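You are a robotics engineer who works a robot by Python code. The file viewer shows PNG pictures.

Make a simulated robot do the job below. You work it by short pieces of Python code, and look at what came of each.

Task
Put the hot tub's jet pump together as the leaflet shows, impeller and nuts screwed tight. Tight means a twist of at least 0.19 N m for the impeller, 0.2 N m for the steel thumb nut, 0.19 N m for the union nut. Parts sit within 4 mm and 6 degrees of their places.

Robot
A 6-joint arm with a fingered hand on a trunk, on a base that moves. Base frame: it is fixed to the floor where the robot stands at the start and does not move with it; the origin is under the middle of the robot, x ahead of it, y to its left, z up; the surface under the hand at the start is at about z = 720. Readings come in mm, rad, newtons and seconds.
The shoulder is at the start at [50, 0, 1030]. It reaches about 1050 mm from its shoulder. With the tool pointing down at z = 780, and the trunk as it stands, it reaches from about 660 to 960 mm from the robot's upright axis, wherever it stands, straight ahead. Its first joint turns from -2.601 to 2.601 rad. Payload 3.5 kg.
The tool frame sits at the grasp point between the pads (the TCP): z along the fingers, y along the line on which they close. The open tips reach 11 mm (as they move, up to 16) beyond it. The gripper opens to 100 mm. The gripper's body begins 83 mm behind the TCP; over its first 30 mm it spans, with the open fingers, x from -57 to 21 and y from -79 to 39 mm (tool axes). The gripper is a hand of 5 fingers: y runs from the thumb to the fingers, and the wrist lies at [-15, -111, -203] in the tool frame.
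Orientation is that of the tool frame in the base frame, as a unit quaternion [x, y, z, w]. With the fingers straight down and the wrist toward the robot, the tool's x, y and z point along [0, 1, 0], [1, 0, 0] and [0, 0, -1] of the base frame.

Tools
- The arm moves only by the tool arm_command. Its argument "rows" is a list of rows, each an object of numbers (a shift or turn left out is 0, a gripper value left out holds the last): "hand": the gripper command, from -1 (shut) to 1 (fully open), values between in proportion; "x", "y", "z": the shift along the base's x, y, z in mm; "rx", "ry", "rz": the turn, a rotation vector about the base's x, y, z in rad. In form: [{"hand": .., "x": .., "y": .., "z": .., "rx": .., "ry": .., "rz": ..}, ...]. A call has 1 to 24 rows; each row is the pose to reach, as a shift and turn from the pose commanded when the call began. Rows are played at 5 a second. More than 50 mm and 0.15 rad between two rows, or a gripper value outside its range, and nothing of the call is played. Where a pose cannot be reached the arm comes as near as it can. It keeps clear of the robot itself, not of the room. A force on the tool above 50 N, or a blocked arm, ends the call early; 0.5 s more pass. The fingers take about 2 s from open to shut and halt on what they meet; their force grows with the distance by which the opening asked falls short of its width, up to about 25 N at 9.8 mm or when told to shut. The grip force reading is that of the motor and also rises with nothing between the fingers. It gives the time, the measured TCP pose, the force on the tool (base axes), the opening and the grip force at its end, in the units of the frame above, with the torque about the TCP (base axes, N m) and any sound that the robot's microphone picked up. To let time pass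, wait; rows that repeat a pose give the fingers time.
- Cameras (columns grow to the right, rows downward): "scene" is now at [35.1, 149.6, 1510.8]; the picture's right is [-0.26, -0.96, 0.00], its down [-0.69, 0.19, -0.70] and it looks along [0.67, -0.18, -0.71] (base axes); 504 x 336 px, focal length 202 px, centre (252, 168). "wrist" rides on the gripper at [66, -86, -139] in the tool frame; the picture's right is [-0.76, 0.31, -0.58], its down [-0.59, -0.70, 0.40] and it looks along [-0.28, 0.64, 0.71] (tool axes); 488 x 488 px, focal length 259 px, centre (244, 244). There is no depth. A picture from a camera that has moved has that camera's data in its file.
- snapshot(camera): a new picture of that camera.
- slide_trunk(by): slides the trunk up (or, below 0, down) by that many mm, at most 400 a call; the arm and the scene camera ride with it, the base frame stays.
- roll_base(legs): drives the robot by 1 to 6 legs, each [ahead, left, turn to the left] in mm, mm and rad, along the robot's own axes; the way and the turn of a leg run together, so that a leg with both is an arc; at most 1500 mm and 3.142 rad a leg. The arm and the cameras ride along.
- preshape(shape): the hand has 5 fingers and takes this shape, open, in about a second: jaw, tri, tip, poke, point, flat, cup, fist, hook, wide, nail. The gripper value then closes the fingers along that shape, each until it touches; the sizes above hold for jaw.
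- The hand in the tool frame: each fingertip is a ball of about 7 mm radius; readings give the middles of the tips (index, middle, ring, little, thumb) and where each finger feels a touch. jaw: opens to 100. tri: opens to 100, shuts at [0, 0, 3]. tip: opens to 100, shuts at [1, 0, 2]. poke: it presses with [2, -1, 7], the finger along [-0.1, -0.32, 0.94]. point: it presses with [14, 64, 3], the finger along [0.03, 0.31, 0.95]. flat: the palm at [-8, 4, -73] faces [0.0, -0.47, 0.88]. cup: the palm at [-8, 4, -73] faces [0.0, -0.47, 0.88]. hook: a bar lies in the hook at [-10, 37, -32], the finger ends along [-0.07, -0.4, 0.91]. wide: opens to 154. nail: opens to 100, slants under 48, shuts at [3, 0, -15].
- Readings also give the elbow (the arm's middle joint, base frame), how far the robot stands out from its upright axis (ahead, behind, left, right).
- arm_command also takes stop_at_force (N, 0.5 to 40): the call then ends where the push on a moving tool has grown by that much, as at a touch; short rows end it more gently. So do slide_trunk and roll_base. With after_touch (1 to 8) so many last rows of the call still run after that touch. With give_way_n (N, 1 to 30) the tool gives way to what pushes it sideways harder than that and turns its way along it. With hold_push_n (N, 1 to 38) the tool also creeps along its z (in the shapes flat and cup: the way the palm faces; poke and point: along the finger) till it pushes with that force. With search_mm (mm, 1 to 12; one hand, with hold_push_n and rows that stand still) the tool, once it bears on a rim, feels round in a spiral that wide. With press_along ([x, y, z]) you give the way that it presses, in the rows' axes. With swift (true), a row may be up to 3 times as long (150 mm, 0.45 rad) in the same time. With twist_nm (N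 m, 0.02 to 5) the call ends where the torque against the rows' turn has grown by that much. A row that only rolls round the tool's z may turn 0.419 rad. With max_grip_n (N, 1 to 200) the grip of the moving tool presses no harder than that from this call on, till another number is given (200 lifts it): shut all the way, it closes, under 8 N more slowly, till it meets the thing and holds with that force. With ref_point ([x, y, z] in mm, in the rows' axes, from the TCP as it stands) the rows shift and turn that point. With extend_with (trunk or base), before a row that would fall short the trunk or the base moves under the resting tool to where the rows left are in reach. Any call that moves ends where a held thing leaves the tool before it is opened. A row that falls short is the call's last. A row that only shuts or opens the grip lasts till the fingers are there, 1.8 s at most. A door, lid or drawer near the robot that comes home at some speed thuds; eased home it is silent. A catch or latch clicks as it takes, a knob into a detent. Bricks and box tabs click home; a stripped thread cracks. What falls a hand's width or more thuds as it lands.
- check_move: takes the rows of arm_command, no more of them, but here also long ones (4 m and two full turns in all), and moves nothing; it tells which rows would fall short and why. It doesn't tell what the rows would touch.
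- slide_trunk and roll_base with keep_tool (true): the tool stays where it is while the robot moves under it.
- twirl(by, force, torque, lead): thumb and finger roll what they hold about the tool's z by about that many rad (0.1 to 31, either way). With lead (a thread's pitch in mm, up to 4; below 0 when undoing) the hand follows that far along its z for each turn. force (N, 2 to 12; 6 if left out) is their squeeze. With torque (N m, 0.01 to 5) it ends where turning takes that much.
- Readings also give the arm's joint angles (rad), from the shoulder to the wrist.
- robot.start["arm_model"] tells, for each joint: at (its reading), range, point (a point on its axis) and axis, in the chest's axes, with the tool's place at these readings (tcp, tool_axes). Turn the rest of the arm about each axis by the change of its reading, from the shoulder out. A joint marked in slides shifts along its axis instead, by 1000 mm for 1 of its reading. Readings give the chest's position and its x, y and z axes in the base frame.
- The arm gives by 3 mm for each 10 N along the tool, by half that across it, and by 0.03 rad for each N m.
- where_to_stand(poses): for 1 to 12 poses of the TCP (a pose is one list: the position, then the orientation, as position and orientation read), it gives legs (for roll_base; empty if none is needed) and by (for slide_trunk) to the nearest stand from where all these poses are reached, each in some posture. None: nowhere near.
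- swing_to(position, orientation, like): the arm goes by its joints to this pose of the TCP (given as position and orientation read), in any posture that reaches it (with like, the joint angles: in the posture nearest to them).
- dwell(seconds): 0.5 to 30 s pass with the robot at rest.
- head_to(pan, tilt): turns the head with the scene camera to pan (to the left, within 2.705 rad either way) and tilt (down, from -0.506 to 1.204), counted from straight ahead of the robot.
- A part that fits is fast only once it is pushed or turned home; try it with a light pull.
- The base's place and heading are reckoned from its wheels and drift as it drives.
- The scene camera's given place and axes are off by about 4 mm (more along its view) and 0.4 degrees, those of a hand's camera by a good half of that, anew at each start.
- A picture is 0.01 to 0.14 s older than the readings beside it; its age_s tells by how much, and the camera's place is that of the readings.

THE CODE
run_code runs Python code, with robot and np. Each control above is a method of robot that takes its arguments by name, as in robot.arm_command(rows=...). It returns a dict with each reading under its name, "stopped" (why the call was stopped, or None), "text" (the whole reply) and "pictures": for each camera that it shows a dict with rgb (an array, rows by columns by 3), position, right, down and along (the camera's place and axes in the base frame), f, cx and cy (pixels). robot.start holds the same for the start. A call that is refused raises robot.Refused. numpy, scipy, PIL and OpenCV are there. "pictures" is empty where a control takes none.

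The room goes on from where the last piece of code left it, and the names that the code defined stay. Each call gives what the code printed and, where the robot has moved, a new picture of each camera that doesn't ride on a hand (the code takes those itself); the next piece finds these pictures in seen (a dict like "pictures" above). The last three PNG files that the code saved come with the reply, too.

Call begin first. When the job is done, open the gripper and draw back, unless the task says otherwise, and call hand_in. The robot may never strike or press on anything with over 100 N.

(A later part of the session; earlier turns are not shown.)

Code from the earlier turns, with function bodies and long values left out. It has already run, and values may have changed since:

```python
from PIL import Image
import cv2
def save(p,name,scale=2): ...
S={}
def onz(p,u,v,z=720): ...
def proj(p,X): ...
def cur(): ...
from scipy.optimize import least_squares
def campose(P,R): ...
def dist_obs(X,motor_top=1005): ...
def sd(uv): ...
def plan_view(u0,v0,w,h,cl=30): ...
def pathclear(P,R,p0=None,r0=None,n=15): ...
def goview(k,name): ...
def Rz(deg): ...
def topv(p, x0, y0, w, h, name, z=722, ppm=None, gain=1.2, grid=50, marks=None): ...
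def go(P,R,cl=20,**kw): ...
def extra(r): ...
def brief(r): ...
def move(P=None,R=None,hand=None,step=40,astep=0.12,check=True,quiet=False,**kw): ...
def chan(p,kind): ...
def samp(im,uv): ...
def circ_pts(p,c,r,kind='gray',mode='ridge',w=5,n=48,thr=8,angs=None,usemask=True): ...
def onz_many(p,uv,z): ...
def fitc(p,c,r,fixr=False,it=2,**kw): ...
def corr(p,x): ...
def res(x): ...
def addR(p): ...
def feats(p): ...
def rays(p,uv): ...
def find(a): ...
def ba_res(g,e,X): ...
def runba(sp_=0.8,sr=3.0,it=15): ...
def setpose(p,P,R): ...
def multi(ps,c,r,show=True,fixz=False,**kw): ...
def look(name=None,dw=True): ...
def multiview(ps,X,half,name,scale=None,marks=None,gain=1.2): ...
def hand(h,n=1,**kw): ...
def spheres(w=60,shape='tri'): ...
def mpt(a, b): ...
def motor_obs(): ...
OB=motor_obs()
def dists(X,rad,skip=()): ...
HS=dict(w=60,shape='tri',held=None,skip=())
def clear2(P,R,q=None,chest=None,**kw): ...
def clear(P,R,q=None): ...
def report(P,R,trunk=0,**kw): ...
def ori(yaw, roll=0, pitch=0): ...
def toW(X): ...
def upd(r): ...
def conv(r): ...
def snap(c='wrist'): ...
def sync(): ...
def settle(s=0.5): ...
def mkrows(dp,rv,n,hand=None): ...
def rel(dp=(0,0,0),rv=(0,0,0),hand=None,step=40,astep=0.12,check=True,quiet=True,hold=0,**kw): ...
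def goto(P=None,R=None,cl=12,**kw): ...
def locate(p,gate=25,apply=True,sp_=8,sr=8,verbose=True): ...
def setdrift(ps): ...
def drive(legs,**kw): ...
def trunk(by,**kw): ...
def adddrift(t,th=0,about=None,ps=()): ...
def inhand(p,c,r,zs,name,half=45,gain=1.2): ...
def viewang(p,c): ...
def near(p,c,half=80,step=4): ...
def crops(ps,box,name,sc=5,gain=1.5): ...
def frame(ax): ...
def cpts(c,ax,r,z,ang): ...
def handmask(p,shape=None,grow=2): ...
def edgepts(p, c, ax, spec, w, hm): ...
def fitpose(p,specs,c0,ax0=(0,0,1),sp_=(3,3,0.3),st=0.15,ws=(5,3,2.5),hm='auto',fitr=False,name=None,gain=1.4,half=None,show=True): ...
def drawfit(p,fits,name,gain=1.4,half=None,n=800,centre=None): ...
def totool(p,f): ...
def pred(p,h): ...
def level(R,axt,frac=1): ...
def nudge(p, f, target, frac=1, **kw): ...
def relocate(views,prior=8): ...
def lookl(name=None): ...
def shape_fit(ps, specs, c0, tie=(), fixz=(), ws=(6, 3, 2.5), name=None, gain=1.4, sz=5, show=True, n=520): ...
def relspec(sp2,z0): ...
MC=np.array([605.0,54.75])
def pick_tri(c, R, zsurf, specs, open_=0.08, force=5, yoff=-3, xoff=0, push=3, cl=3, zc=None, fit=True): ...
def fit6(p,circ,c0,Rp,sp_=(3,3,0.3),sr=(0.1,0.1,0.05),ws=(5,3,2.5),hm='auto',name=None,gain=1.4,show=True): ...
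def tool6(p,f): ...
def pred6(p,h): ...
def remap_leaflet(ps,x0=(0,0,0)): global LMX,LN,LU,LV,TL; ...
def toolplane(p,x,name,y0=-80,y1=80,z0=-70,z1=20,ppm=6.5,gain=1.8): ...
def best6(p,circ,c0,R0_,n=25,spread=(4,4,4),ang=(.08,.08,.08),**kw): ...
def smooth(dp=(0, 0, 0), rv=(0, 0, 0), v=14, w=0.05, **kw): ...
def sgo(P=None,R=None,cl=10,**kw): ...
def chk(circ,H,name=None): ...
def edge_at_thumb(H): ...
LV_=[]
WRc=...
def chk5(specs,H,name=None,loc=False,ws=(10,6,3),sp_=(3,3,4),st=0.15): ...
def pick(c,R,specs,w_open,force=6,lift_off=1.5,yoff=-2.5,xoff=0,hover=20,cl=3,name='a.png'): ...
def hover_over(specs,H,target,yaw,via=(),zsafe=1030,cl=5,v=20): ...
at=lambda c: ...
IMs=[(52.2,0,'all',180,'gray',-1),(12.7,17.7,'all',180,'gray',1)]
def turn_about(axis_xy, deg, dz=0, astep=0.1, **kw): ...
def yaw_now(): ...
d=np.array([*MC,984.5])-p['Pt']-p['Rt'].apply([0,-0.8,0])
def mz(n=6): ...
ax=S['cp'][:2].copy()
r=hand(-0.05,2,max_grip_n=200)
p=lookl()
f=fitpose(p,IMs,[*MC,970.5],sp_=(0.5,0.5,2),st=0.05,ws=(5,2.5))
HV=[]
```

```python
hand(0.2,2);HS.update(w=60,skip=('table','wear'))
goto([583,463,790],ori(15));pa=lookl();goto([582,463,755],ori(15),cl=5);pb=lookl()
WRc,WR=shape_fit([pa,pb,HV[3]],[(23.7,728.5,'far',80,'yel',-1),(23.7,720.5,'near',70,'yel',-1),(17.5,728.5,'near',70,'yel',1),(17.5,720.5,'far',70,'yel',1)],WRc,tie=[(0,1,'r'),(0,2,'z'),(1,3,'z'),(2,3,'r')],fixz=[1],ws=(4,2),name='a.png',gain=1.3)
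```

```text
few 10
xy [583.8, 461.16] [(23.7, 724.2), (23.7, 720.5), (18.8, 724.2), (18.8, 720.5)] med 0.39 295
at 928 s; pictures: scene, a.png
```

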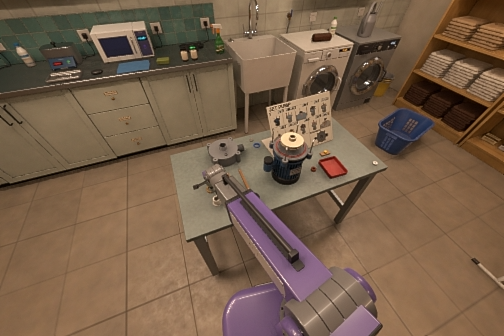

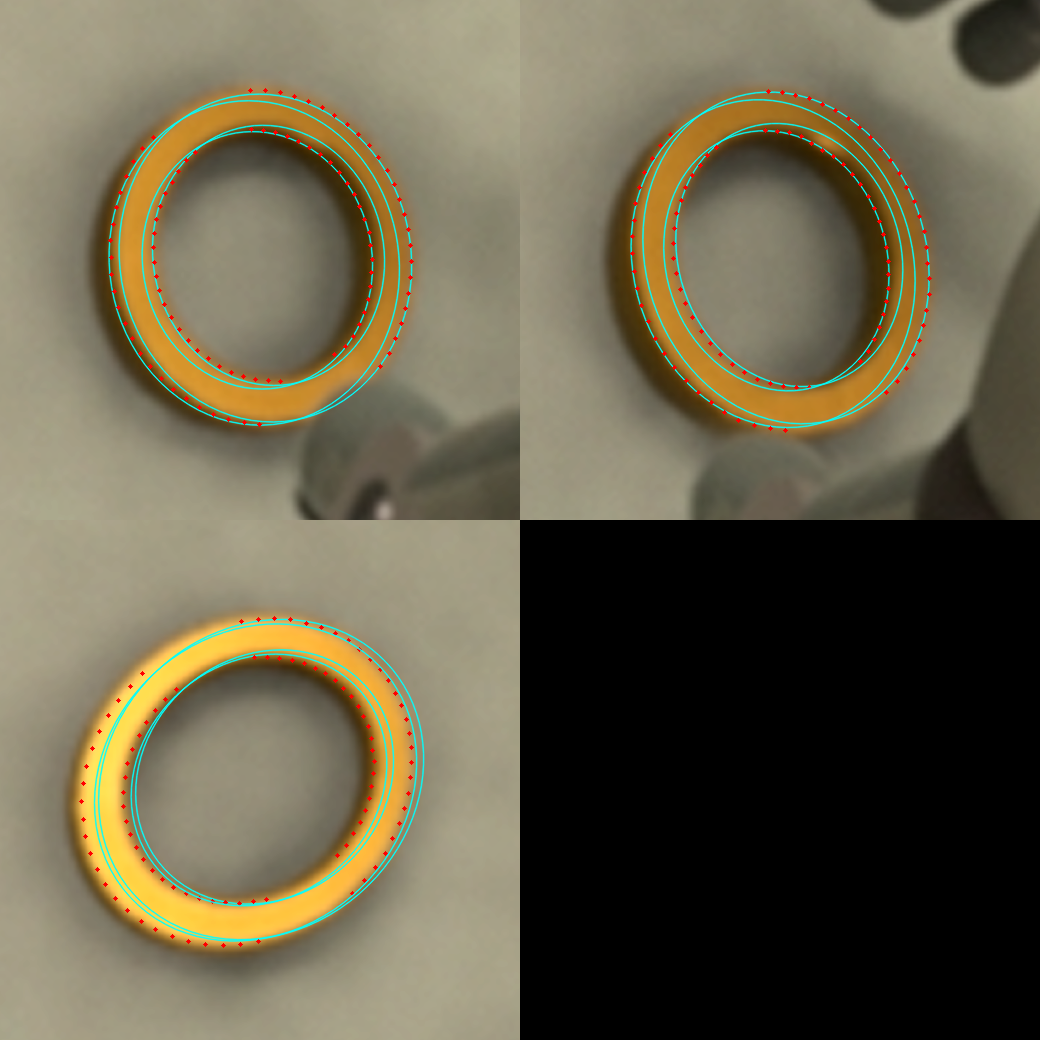

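```python
WRc,WR=shape_fit([pa,pb,HV[3]],[(23.7,728.5,'all',180,'yel',-1),(17.8,728.5,'all',180,'yel',1),(23.7,720.5,'near',55,'gray',1),(17.5,720.5,'far',50,'gray',-1)],[581,462.7],tie=[(0,1,'z'),(2,3,'z'),(0,2,'r')],fixz=[2],ws=(3,2),name='b.png',gain=1.3)
WRs=relspec(WR,720.5)
def pick_low(c,R,specs,w_open,force=5,yoff=-1.5,push=3,name='a.png',lift=10):
    c=np.array(c,float);off=np.array([0,yoff,0.]);h=w_open/50-1
    P=c-R.apply(off);P[2]=c[2]+12.2+18
    hand(h,2,max_grip_n=200);settle();HS['w']=w_open
    goto(P,R,cl=3);p=look()
    f=fitpose(p,specs,c,sp_=(3,3,0.3),st=0.001);d=f['c']-(p['Pt']+p['Rt'].apply(off));assert np.linalg.norm(d[:2])<6,d
    r=rel([d[0],d[1],-13],step=5,stop_at_force=3)
    r=rel([0,0,-9],step=0.8,stop_at_force=2.5);print('touch z',r['position'][2])
    r=upd(robot.arm_command(rows=[dict(hand=h)]*3,hold_push_n=push))
    r=upd(robot.arm_command(rows=[dict(hand=-1)]*5,hold_push_n=push,max_grip_n=force));settle();sync();brief(S['r'])
    p1=look(dw=False);f=fitpose(p1,specs,f['c'],sp_=(3,3,0.05),st=0.02,ws=(7,4,2.5));H=totool(p1,f)
    smooth([0,0,lift],v=3)
    return chk5(specs,H,name=name,ws=(5,3),sp_=(1,1,0.7))
p,f,H=pick_low([*WRc,720.5],ori(15,0,0.8),WRs,57)
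```

```text
xy [580.83, 462.73] [(23.8, 728.4), (17.7, 728.4), (23.8, 720.5), (17.7, 720.5)] med 0.34 461
c [580.39, 462.65, 720.47] tilt deg [0.0, -0.0] r  145 / 148 med 0.13
t 935.7 pos [583.8 462.3 732.6] F [0.2, 1.2, 1.0] M [-0.04, -0.08, -0.01] w 57.7 g 0.1 stop stopped in row 12: the force on the tool changed by as much as was asked; the commanded pose now lies on the row's line, as far along as the tool got ['touch: [-, [-13.3, 38.9, 11.4], -, -, -]', "stopped in row 12: the force on the tool changed by as much as was asked; the commanded pose now lies on the row's line, as far along as the tool got"]
touch z 732.6
t 939.2 pos [583.3 462.8 731.8] F [1.05, -0.23, 2.42] M [-0.02, -0.07, 0.02] w 40.5 g 5.0 stop None ['touch: [[7.2, 19.7, 4.3], [-9.5, 23.0, 7.7], -, -, [-0.7, -26.4, 2.9]]']
c [579.4, 462.38, 720.47] tilt deg [0.2, -0.1] r  123 / 128 med 0.14
c [578.99, 463.49, 730.63] tilt deg [0.2, 0.1] r  113 / 126 med 0.23
  in hand [0.72, -3.22, 10.88] [ 0.4 -0.7] [-0.18, 0.36, -0.79] 40.0 4.9 ['touch: [[7.4, 20.2, 3.7], [-7.8, 20.5, 3.2], -, -, [-0.1, -25.8, 3.8]]']
at 941 s; pictures: scene, b.png, a.png
```

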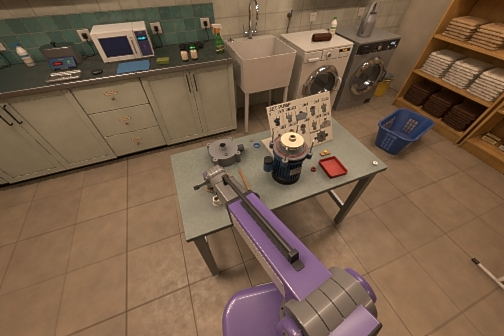

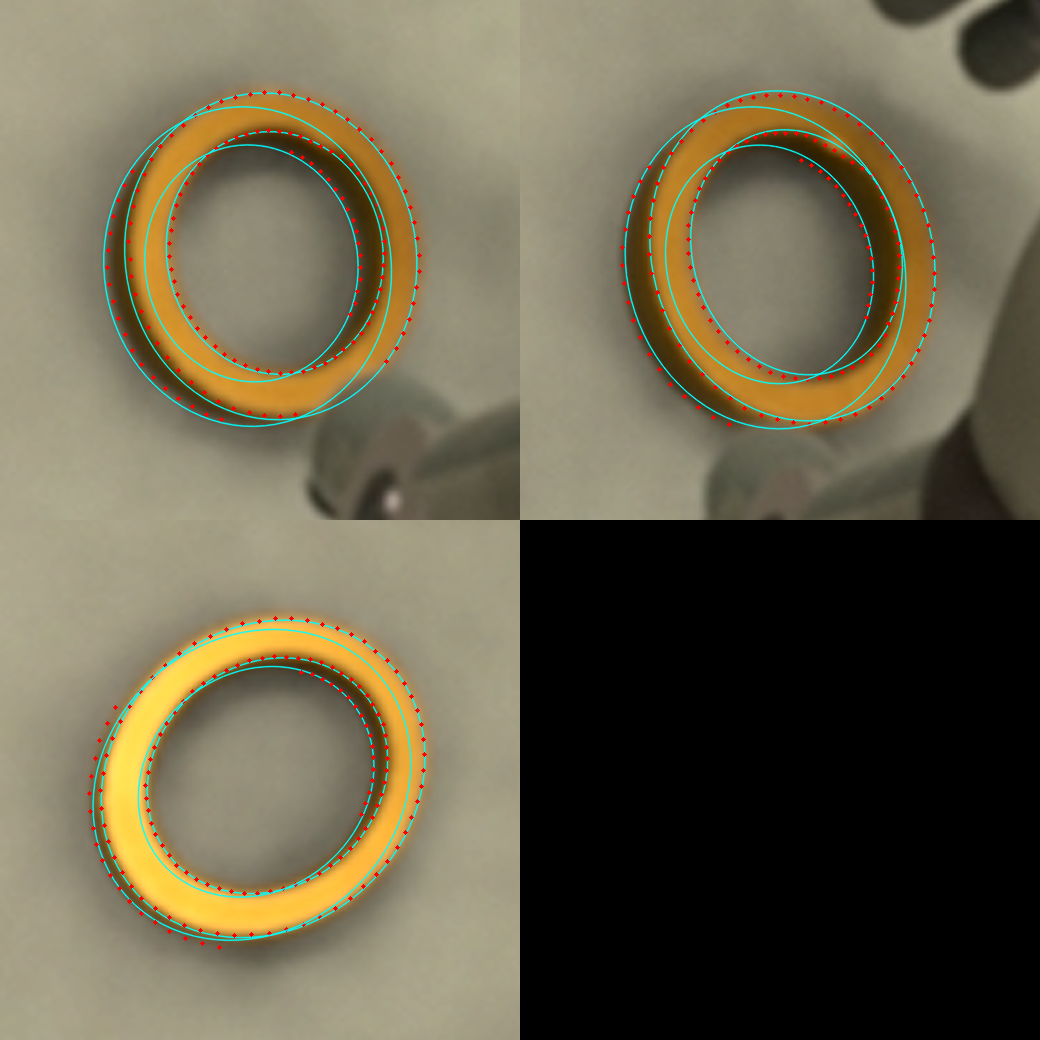

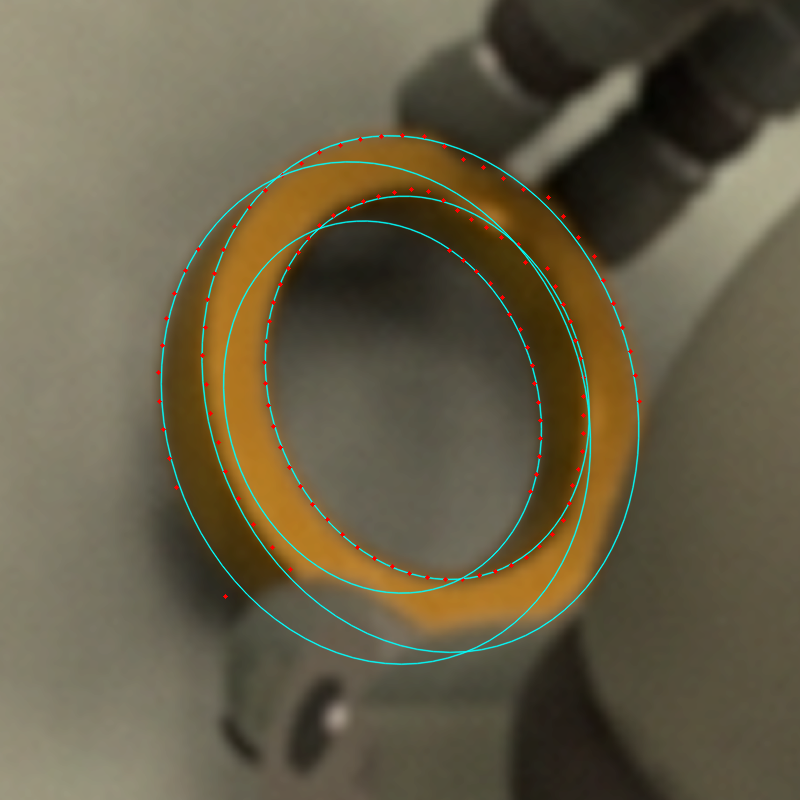

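```python
n1=onz(LV_[1],139/2,629/2,732.2);n2=onz(LV_[1],262/2,419/2,732.2);print(n1,n2,np.degrees(np.arctan2(*(n2-n1)[1::-1])))
RM=(n1+n2)/2
OB.pop('wear');HS.update(w=48,held=np.array([[0,-3,6,10.]]),skip=('table',))
Rt=level(ori(-50),H[1]);at=lambda c: np.array(c,float)-Rt.apply(H[0])
sgo(S['cp']+[0,0,25],v=8,cl=None);report(at(RM),Rt)
sgo(at([RM[0],RM[1],760]),Rt,v=12,w=0.07,cl=5);sgo(at([RM[0],RM[1],741]),Rt,v=6,cl=None)
p,f,H=chk5(WRs,H,ws=(5,3),sp_=(1,1,0.7));
im=topv(p,RM[0],RM[1],120,160,'a.png',z=732.2,grid=20,marks=[[RM[0],RM[1],1],[*f['c'][:2],1.5],[*n1[:2],3],[*n2[:2],3]],ppm=5)
```

```text
[528.4 343.3 732.2] [660.  367.7 732.2] 10.528664078477068
[595.7 352.4 743. ] q [-0.35, 1.32, 0.0, 0.13, -0.65, -1.16, 1.45] err 0.0 [('housing', 44), ('tail', 53), ('union', 76), ('pocket', 99)]
c [593.85, 355.0, 739.83] tilt deg [1.1, 0.7] r  78 / 113 med 0.45
  in hand [0.28, -3.15, 11.4] [ 1.6 -0.7] [-0.15, -0.18, -0.41] 41.1 4.8 ['touch: [[6.3, 19.9, 4.7], [-8.1, 19.6, 3.8], -, -, [-0.6, -25.2, 2.9]]']
at 950 s; pictures: scene, a.png
```

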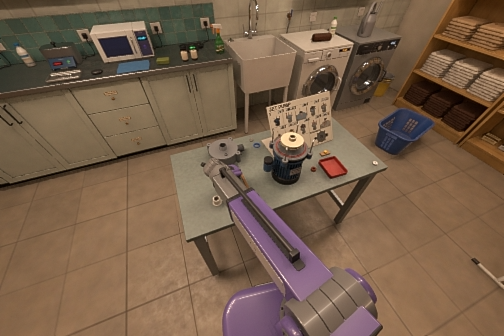

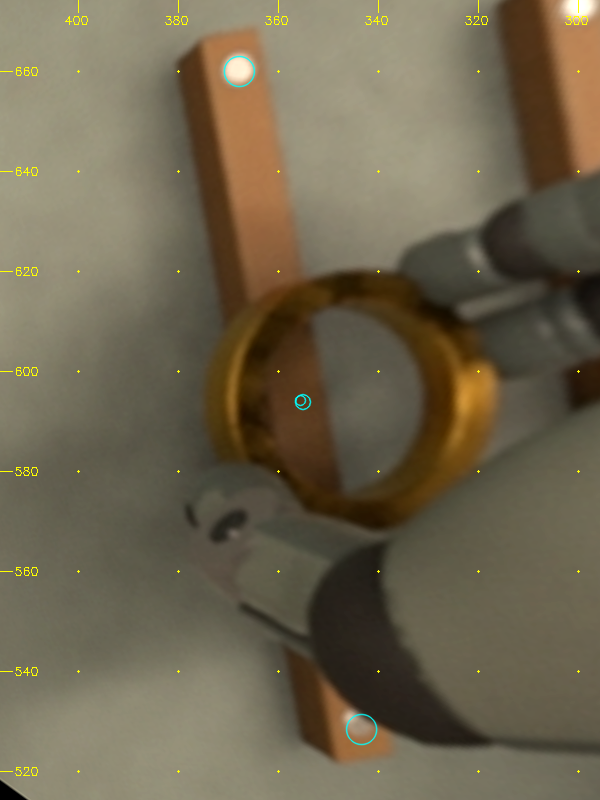

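```python
import inspect
p,f,H=chk5(WRs,H,name='a.png',ws=(5,3),sp_=(1,1,0.7))
save(p,'b.png')
```

```text
c [593.72, 354.74, 739.46] tilt deg [1.4, 0.8] r  76 / 112 med 0.5
  in hand [0.01, -3.03, 11.77] [ 1.9 -0.7] [-0.04, -0.26, -0.97] 41.1 5.3 ['touch: [[7.0, 19.8, 4.2], [-8.0, 18.3, 2.7], -, -, [0.1, -26.4, 3.1]]']
at 951 s; pictures: scene, a.png, b.png
```

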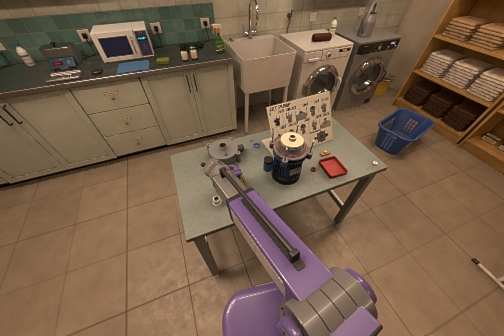

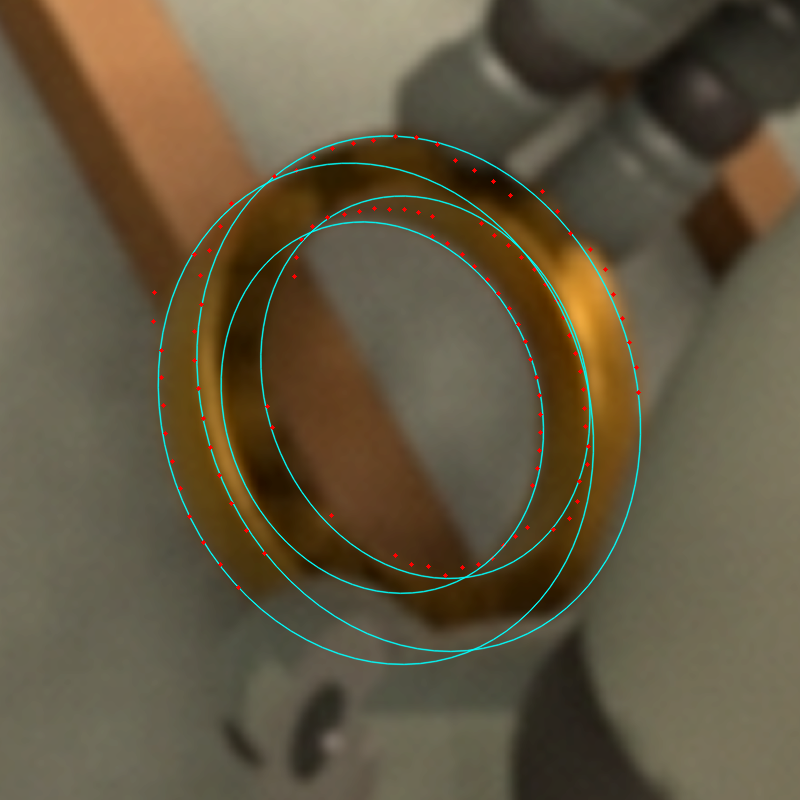

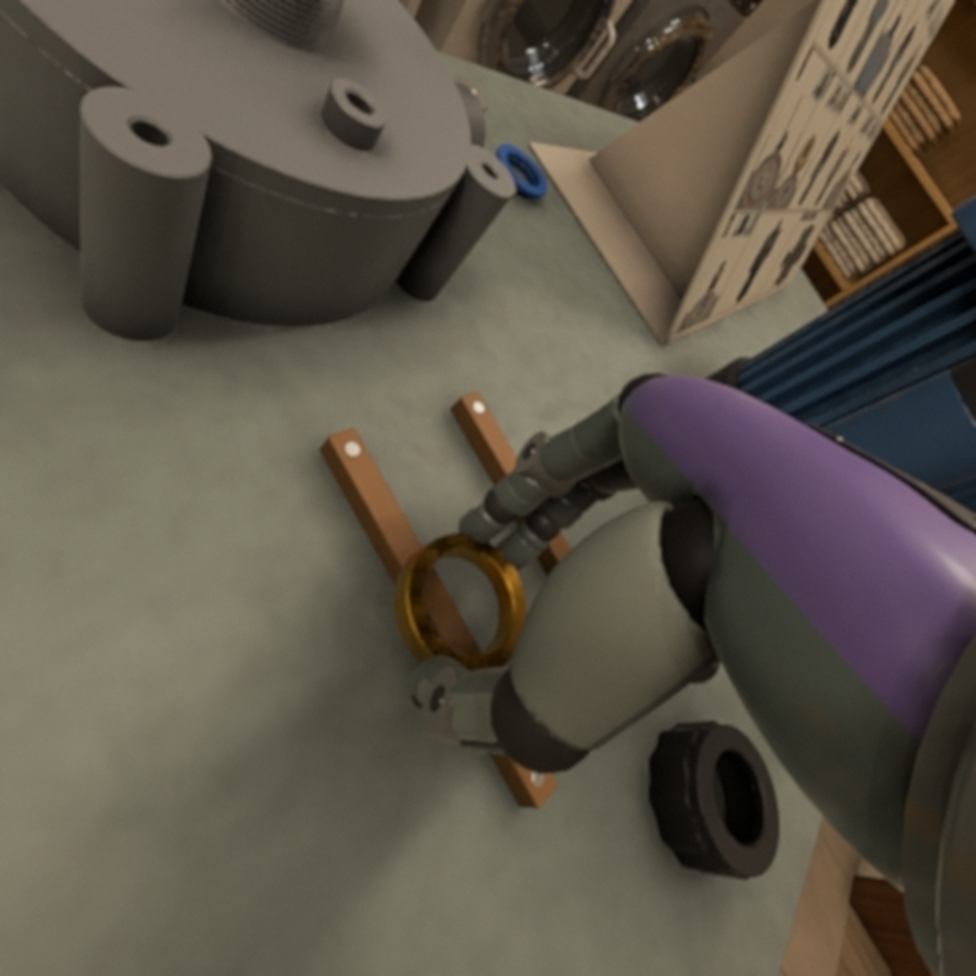

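```python
rel([0.2,0.6,-4],step=1.5)
r=rel([0,0,-6],step=0.5,stop_at_force=1.2);brief(r)
p,f,H=chk5(WRs,H,name='a.png',ws=(5,3),sp_=(1,1,1.5))
```

```text
t 954.2 pos [594.7 353.3 744.7] F [-0.1, 0.1, -1.2] M [-0.01, 0.0, -0.02] w 38.2 g 5.0 stop stopped in row 10: the force on the tool changed by as much as was asked; the commanded pose now lies on the row's line, as far along as the tool got ['touch: [[7.2, 19.7, 3.7], [-8.3, 19.9, 4.3], -, -, [-0.8, -26.0, 3.2]]', "stopped in row 10: the force on the tool changed by as much as was asked; the commanded pose now lies on the row's line, as far along as the tool got"]
t 954.2 pos [594.7 353.3 744.7] F [-0.1, 0.1, -1.2] M [-0.01, 0.0, -0.02] w 38.2 g 5.0 stop stopped in row 10: the force on the tool changed by as much as was asked; the commanded pose now lies on the row's line, as far along as the tool got ['touch: [[7.2, 19.7, 3.7], [-8.3, 19.9, 4.3], -, -, [-0.8, -26.0, 3.2]]', "stopped in row 10: the force on the tool changed by as much as was asked; the commanded pose now lies on the row's line, as far along as the tool got"]
c [593.02, 354.62, 731.17] tilt deg [2.7, 0.3] r  80 / 115 med 0.47
  in hand [-0.39, -2.47, 12.71] [2.5 0.6] [-0.06, -0.19, -0.51] 39.2 5.3 ['touch: [[6.4, 20.3, 3.7], [-7.9, 19.6, 4.2], -, -, [-0.4, -25.5, 3.1]]']
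at 955 s; pictures: scene, a.png
```

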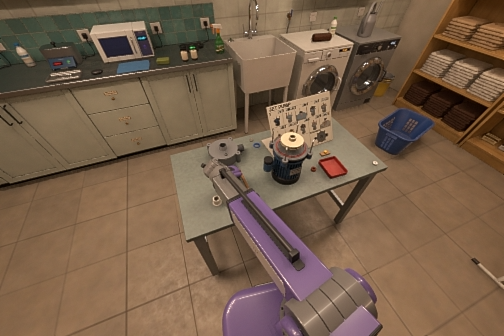

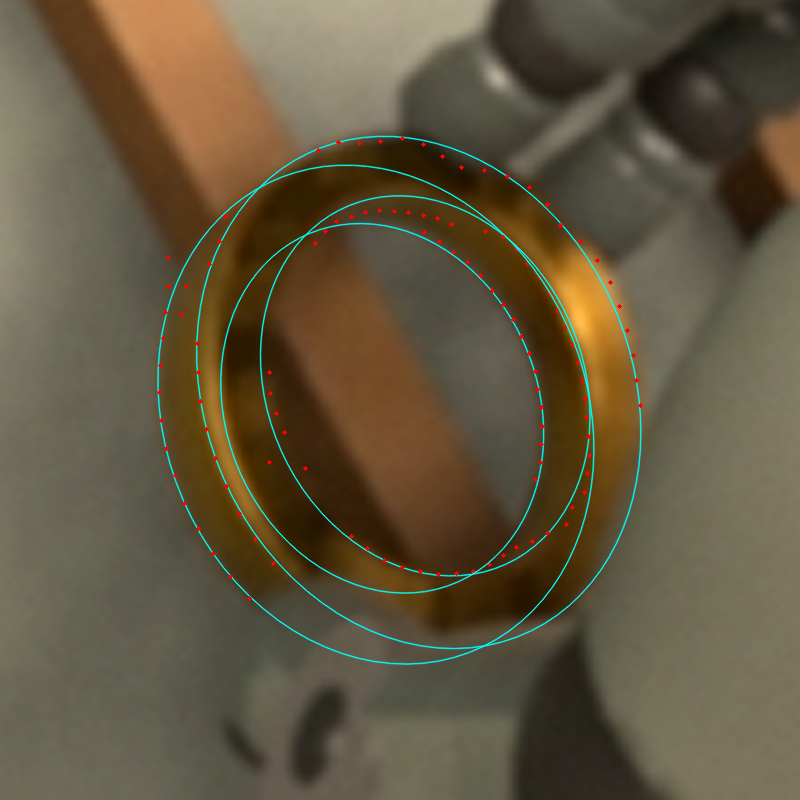

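```python
rel([0,0,-0.8]);print(mz(2))
hand(0.12,4);settle()
p=look('b.png');f=fitpose(p,WRs,[594,355,732.2],sp_=(3,3,0.3),st=0.05,name='a.png');print(totool(p,f));brief(S['r'])
```

```text
(array([ 0., -0., -0.]), array([ 1.1, -0.1,  1.7]))
c [593.04, 355.99, 732.07] tilt deg [1.8, 0.3] r  84 / 123 med 0.5
(array([ 0.5, -2.9, 10.6]), array([ 0.,  0., -1.]))
t 959.0 pos [594.8 353.9 742.9] F [0.23, -0.07, -0.02] M [-0.01, 0.01, 0.0] w 57.1 g 0.0 stop None []
at 959 s; pictures: scene, b.png, a.png
```

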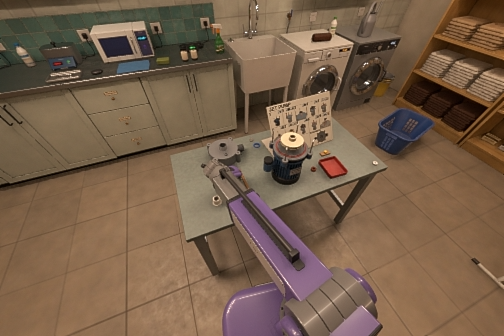

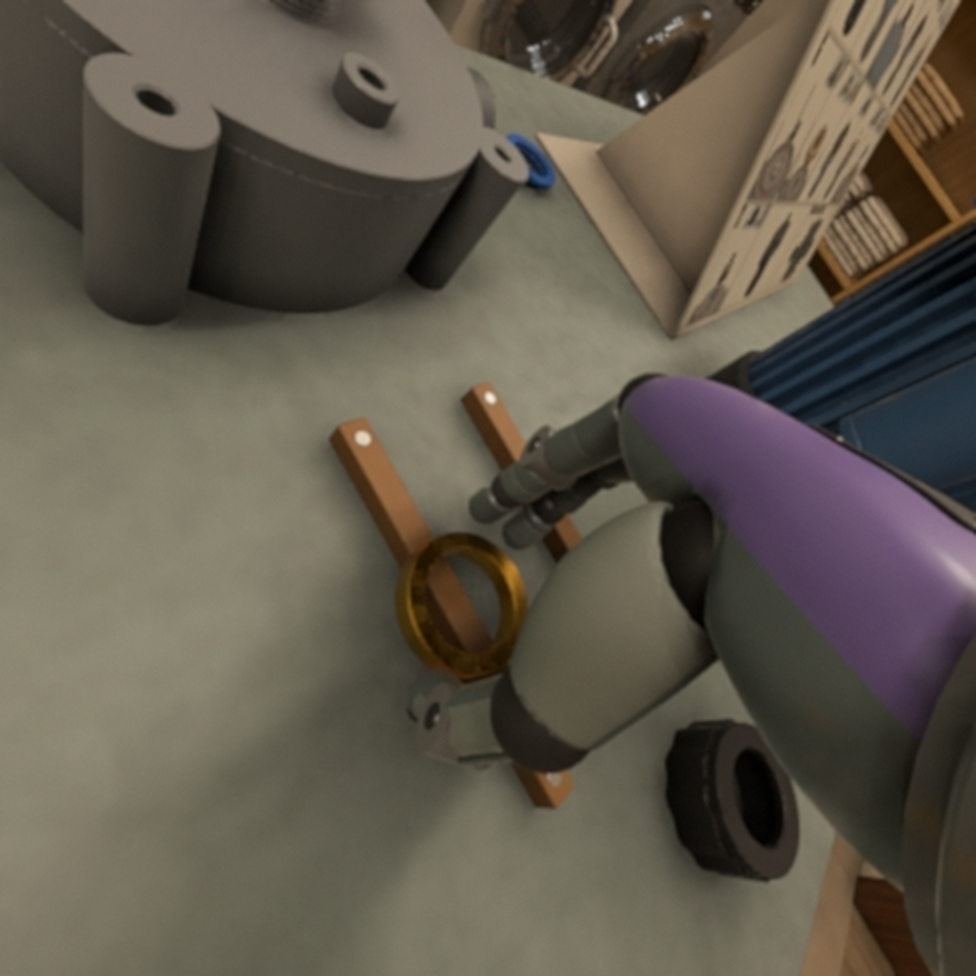

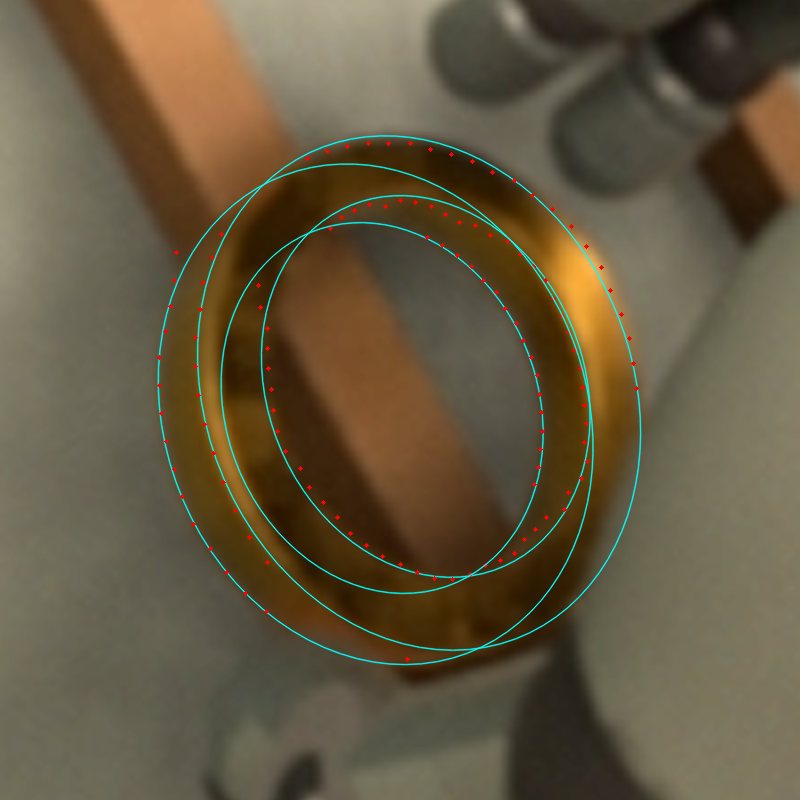

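```python
rel([0,0,-3.2],step=0.8,stop_at_force=2);settle()
p=look();f=fitpose(p,WRs,f['c'],sp_=(3,3,0.3),st=0.05);print(totool(p,f))
hand(-1,4,max_grip_n=7);p1=look();brief(S['r'])
f=fitpose(p1,WRs,f['c'],sp_=(3,3,0.05),st=0.02,ws=(7,4,2.5));H=totool(p1,f)
smooth([0,0,16],v=4)
p,f,H=chk5(WRs,H,name='a.png',ws=(5,3),sp_=(1,1,0.7));save(p,'b.png')
```

```text
c [593.19, 355.58, 731.95] tilt deg [1.4, 0.9] r  91 / 117 med 0.4
(array([-0.2, -2.5,  7.8]), array([ 0., -0., -1.]))
t 963.8 pos [595.3 353.9 740.4] F [0.09, -0.14, 0.03] M [0.0, 0.01, -0.02] w 39.0 g 5.3 stop None ['touch: [[6.6, 19.4, 3.9], [-8.0, 19.0, 3.8], -, -, [-1.1, -26.4, 3.1]]']
c [592.02, 355.89, 731.95] tilt deg [0.3, 0.6] r  70 / 111 med 0.58
c [593.04, 354.53, 746.87] tilt deg [0.6, -0.0] r  70 / 117 med 0.61
  in hand [-1.1, -3.78, 8.25] [ 0.8 -0.4] [0.21, -0.1, -0.6] 37.9 7.3 ['touch: [[6.9, 18.7, 3.7], [-9.2, 17.9, 4.1], -, -, [-0.9, -26.5, 2.6]]']
at 966 s; pictures: scene, a.png, b.png
```

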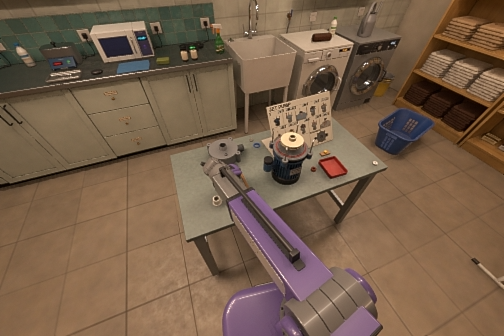

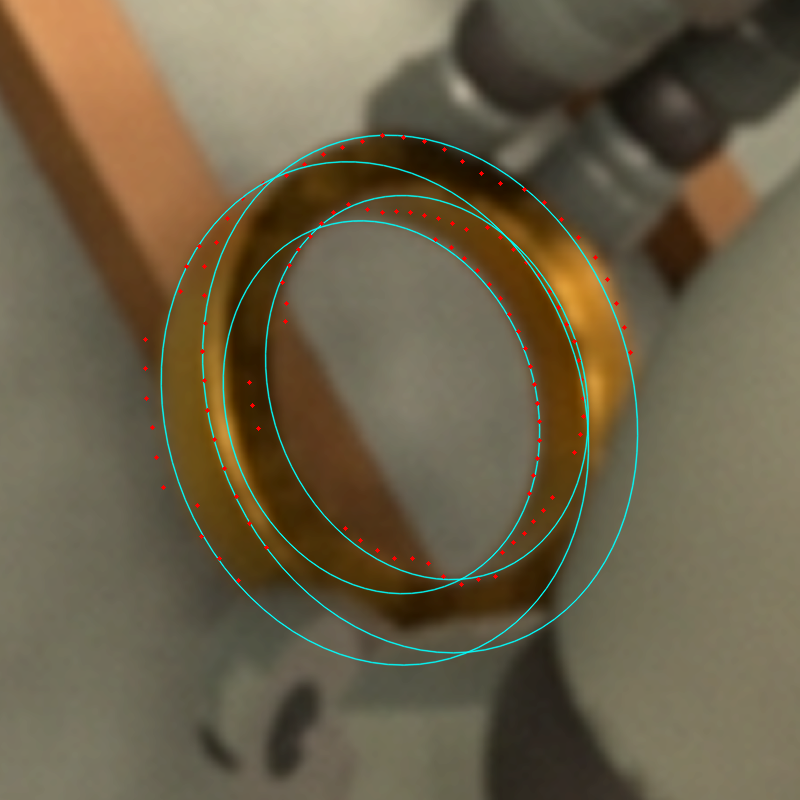

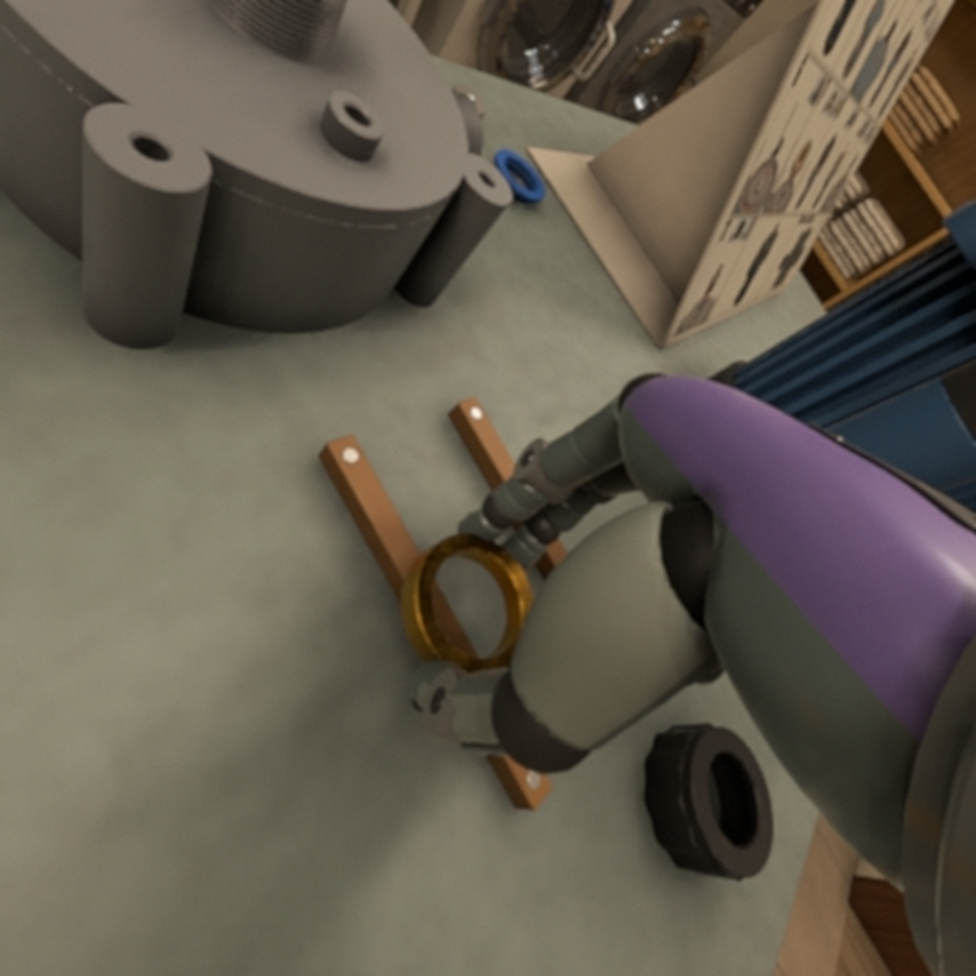

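```python
print(OB.keys())
for y in (-50,-35,-20,-10,0): report([*MC,980],ori(y))
p,f,H=hover_over(WRs,H,[*MC,996],-20,via=([594,355,900],[600,300,1040]),zsafe=1040)
drawfit(p,[f],'a.png',1.4);save(p,'b.png')
```

```text
dict_keys(['flange', 'body', 'shaft', 'pocket', 'stud0', 'ear0', 'stud1', 'ear1', 'stud2', 'ear2', 'stud3', 'ear3', 'housing', 'hinlet', 'tail', 'union', 'plate', 'impeller'])
[605.   54.8 980. ] q [0.16, 1.72, 0.0, 0.09, -0.43, -1.23, 0.76] err 0.0 [('shaft', -23), ('impeller', -7), ('stud1', 33), ('stud2', 34)]
[605.   54.8 980. ] q [0.21, 1.72, 0.0, 0.08, -0.26, -1.13, 0.45] err 0.0 [('shaft', -23), ('impeller', -7), ('stud3', 32), ('plate', 34)]
[605.   54.8 980. ] q [0.26, 1.72, 0.0, 0.08, -0.06, -1.08, 0.1] err 0.0 [('shaft', -23), ('impeller', -7), ('stud1', 33), ('plate', 34)]
[605.   54.8 980. ] q [0.3, 1.72, 0.0, 0.08, 0.08, -1.08, -0.13] err 0.0 [('shaft', -23), ('impeller', -7), ('plate', 34), ('stud1', 35)]
[605.   54.8 980. ] q [0.33, 1.72, 0.0, 0.09, 0.22, -1.11, -0.36] err 0.0 [('shaft', -23), ('impeller', -7), ('plate', 34), ('stud1', 40)]
c [605.19, 52.31, 1038.18] tilt deg [-9.7, -2.9] r  59 / 90 med 0.44
  in hand [-3.41, -5.41, 8.5] [-5.3 -8.6] [-0.32, 0.15, -0.4] 38.6 6.9 ['touch: [[7.5, 15.7, 3.5], [-9.0, 19.4, 3.8], -, -, [-1.5, -26.8, 3.5]]']
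c [606.46, 54.3, 994.04] tilt deg [5.4, 5.3] r  60 / 87 med 0.38
  in hand [-4.28, -5.96, 8.38] [ 1.6 -5.2] [0.05, -0.28, -0.51] 38.6 7.1 ['touch: [[7.0, 15.3, 4.1], [-8.3, 19.0, 4.0], -, -, [-0.8, -27.9, 2.5]]']
at 981 s; pictures: scene, a.png, b.png
```

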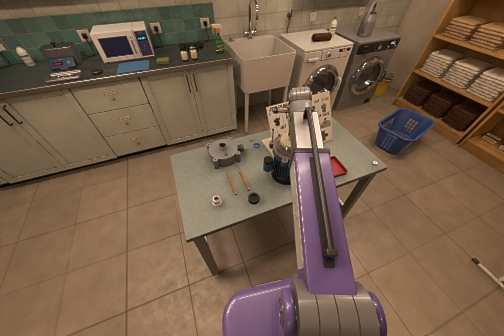

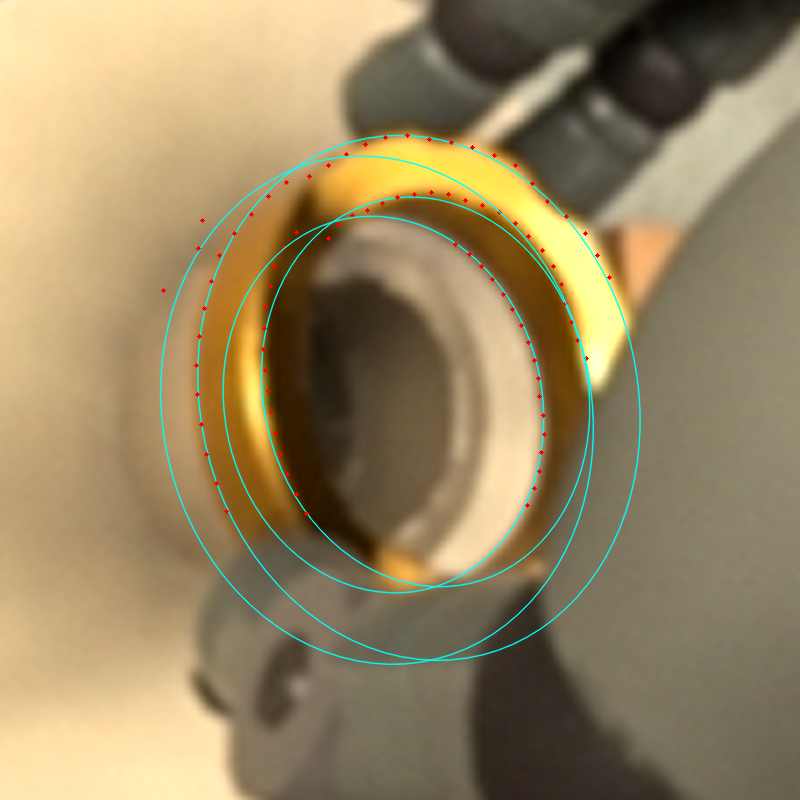

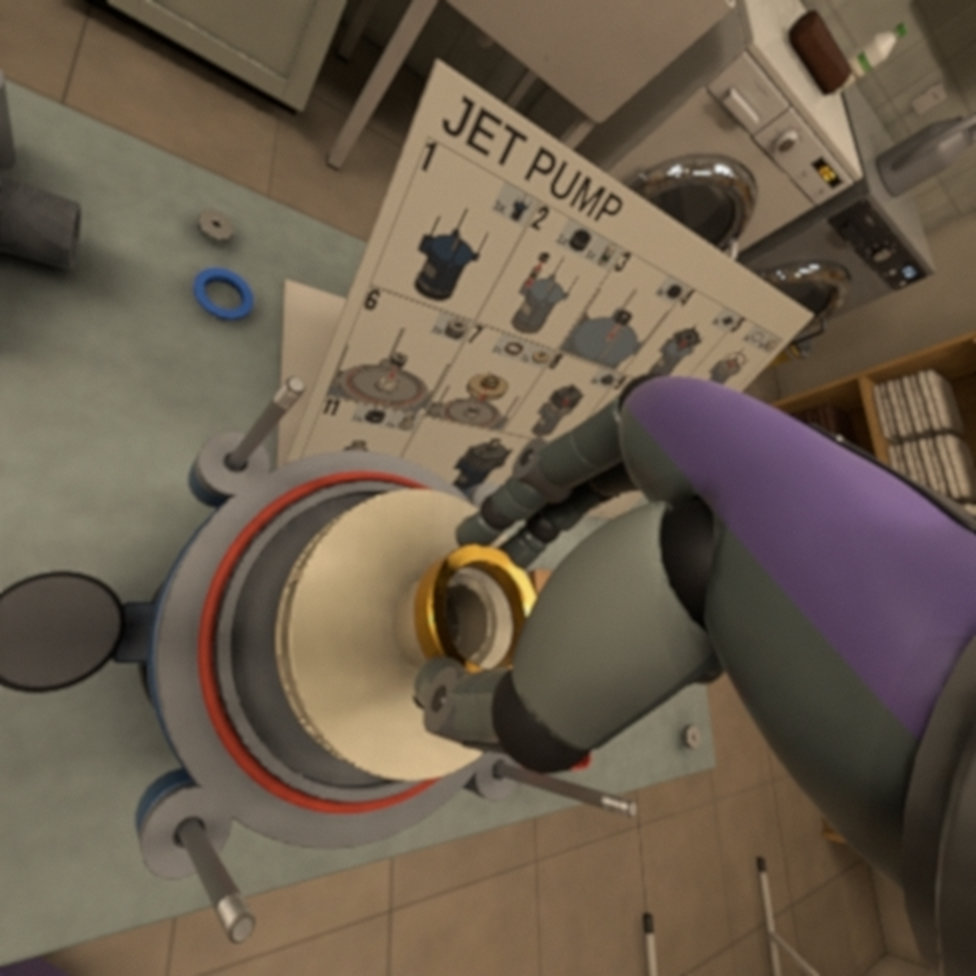

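```python
print(S['cR'].apply([0,0,1]),S['cp'])
im=p['rgb'];x0,y0=196,258;cr=cv2.resize(im[y0:y0+92,x0:x0+92],(920,920),interpolation=cv2.INTER_CUBIC);Image.fromarray(cr).save('a.png')
```

```text
[-0.2 -0.  -1. ] [ 612.6   56.4 1003.2]
at 981 s; pictures: a.png
```

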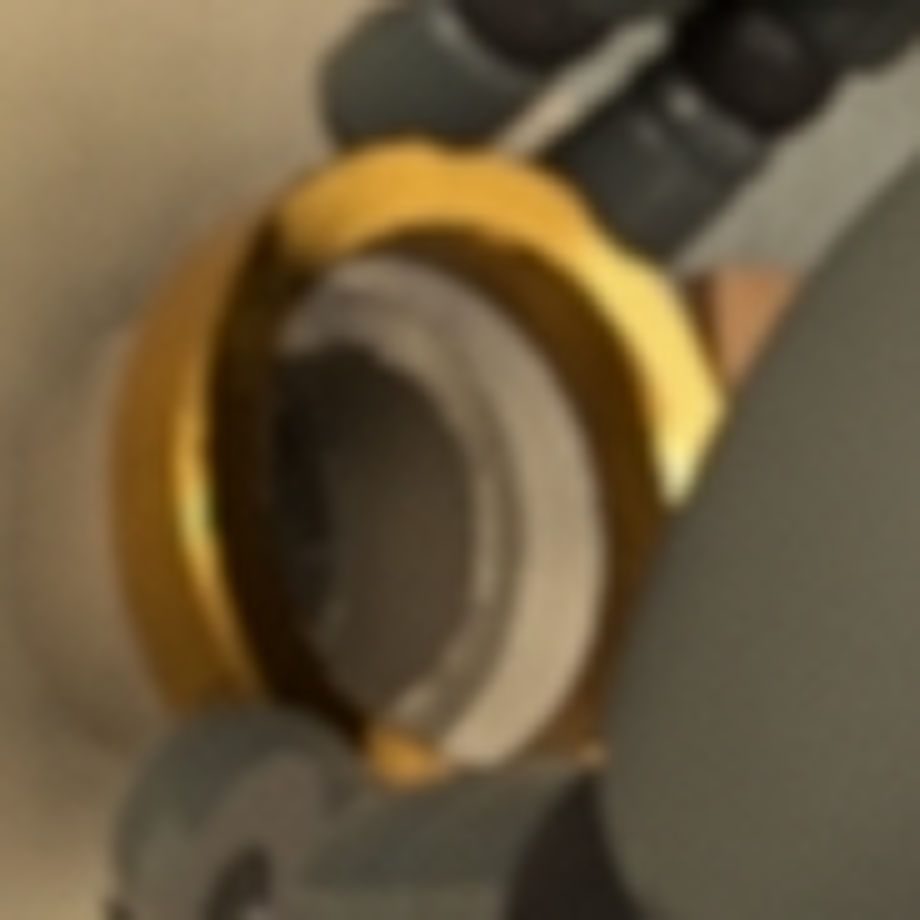

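```python
def fitpts(p,groups,c0,ax0=(0,0,1),sp_=(5,5,3),st=0.5,name=None):
    c0=np.array(c0,float);F0=frame(np.array(ax0,float));th=np.linspace(0,2*np.pi,721)
    def st_(x): return c0+x[:3],F0@np.array([x[3],x[4],1])/np.linalg.norm([x[3],x[4],1])
    def f(x):
        c,ax=st_(x);o=[]
        for (r_,z_,pts) in groups:
            q=proj(p,cpts(c,ax,r_,z_,th));t=np.gradient(q,axis=0);nn=np.c_[t[:,1],-t[:,0]];nn/=np.linalg.norm(nn,axis=1)[:,None]
            for u in pts:
                i=np.argmin(((q-u)**2).sum(1));o.append((q[i]-u)@nn[i]/0.5)
        return np.r_[o,x[:3]/np.array(sp_),x[3:]/st]
    s=least_squares(f,np.zeros(5),x_scale=[1,1,1,.03,.03],diff_step=None,loss='soft_l1');c,ax=st_(s.x)
    out=dict(c=c,ax=ax,r=np.array([g[0] for g in groups]),specs=[(g[0],g[1]) for g in groups],E=[(None,np.array(g[2])) for g in groups])
    print('c',c.round(2).tolist(),'tilt',np.degrees(np.arcsin(ax[:2])).round(1),'rms px',round(float(np.sqrt(np.mean(s.fun[:-5]**2))*0.5),2))
    if name: drawfit(p,[out],name,1.2)
    return out
cv_=lambda L: np.array(L)/10+[196-0.45,258-0.45]
G=[(23.8,7.9,cv_([(330,165),(400,140),(520,160),(680,320),(720,400),(208,350),(205,450),(225,590),(258,680)])),
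   (17.7,7.9,cv_([(400,228),(480,230),(560,275),(620,360),(660,470),(272,400),(280,560),(330,690)])),
   (23.8,0,cv_([(200,260),(135,340),(113,450),(125,590),(170,700)])),
   (17.7,0,cv_([(400,260),(480,295),(560,390),(603,520),(595,640),(530,735)]))]
f=fitpts(p,G,f['c'],name='a.png');print(totool(p,f))
```

```text
c [607.1, 53.54, 995.03] tilt [ 8.5 -3.8] rms px 0.76
(array([-4.9, -5.2,  7.3]), array([-0.1,  0. , -1. ]))
at 981 s; pictures: a.png
```

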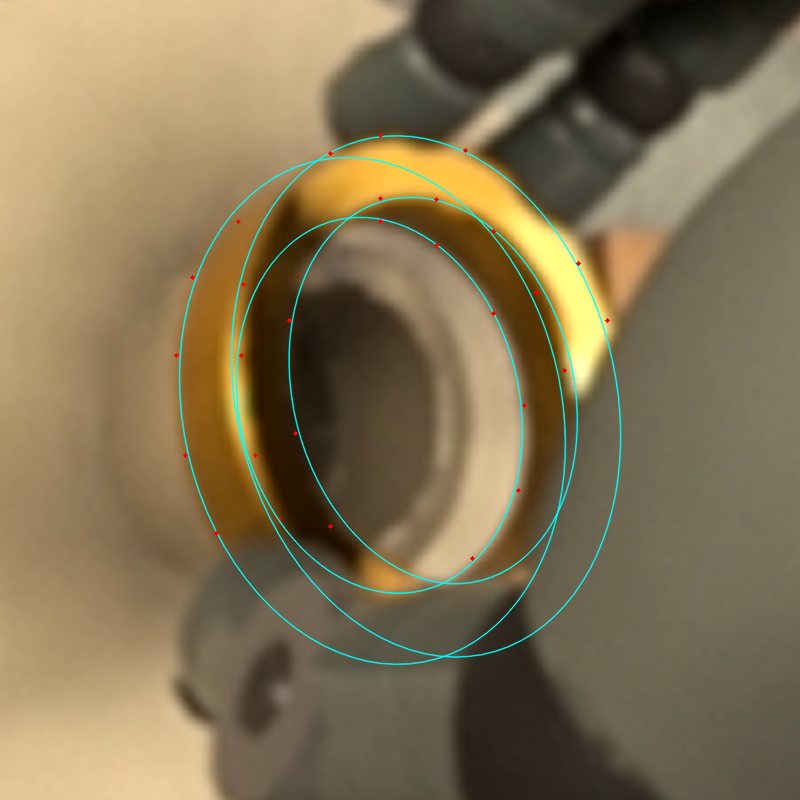

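```python
H=totool(p,f)
nudge(p,f,[*MC,993],step=3,astep=0.04)
p=lookl();WRs2=[(23.8,7.9,'far',70,'yel',-1),(17.7,7.9,'far',70,'gray',0),(23.8,0,'near',50,'yel',-1),(17.7,0,'far',60,'gray',-1)]
f=fitpose(p,WRs2,*pred(p,H),sp_=(1.5,1.5,0.7),st=0.1,ws=(3,2.5),name='a.png',gain=1.2);print(totool(p,f));brief(S['r'])
```

```text
nudge [-3.1  1.6 -1.2] [-3.8 -8.5  0. ]
c [604.63, 54.27, 993.92] tilt deg [-0.4, 1.0] r  51 / 54 med 0.25
(array([-5.1, -5.4,  7.2]), array([-0.1,  0. , -1. ]))
t 983.2 pos [ 611.9   56.7 1000.8] F [-0.18, 0.0, -0.76] M [0.0, 0.05, 0.0] w 38.6 g 6.9 stop None ['touch: [[7.3, 16.0, 3.8], [-9.1, 19.0, 4.5], -, -, [-0.8, -27.0, 3.1]]']
at 983 s; pictures: scene, a.png
```

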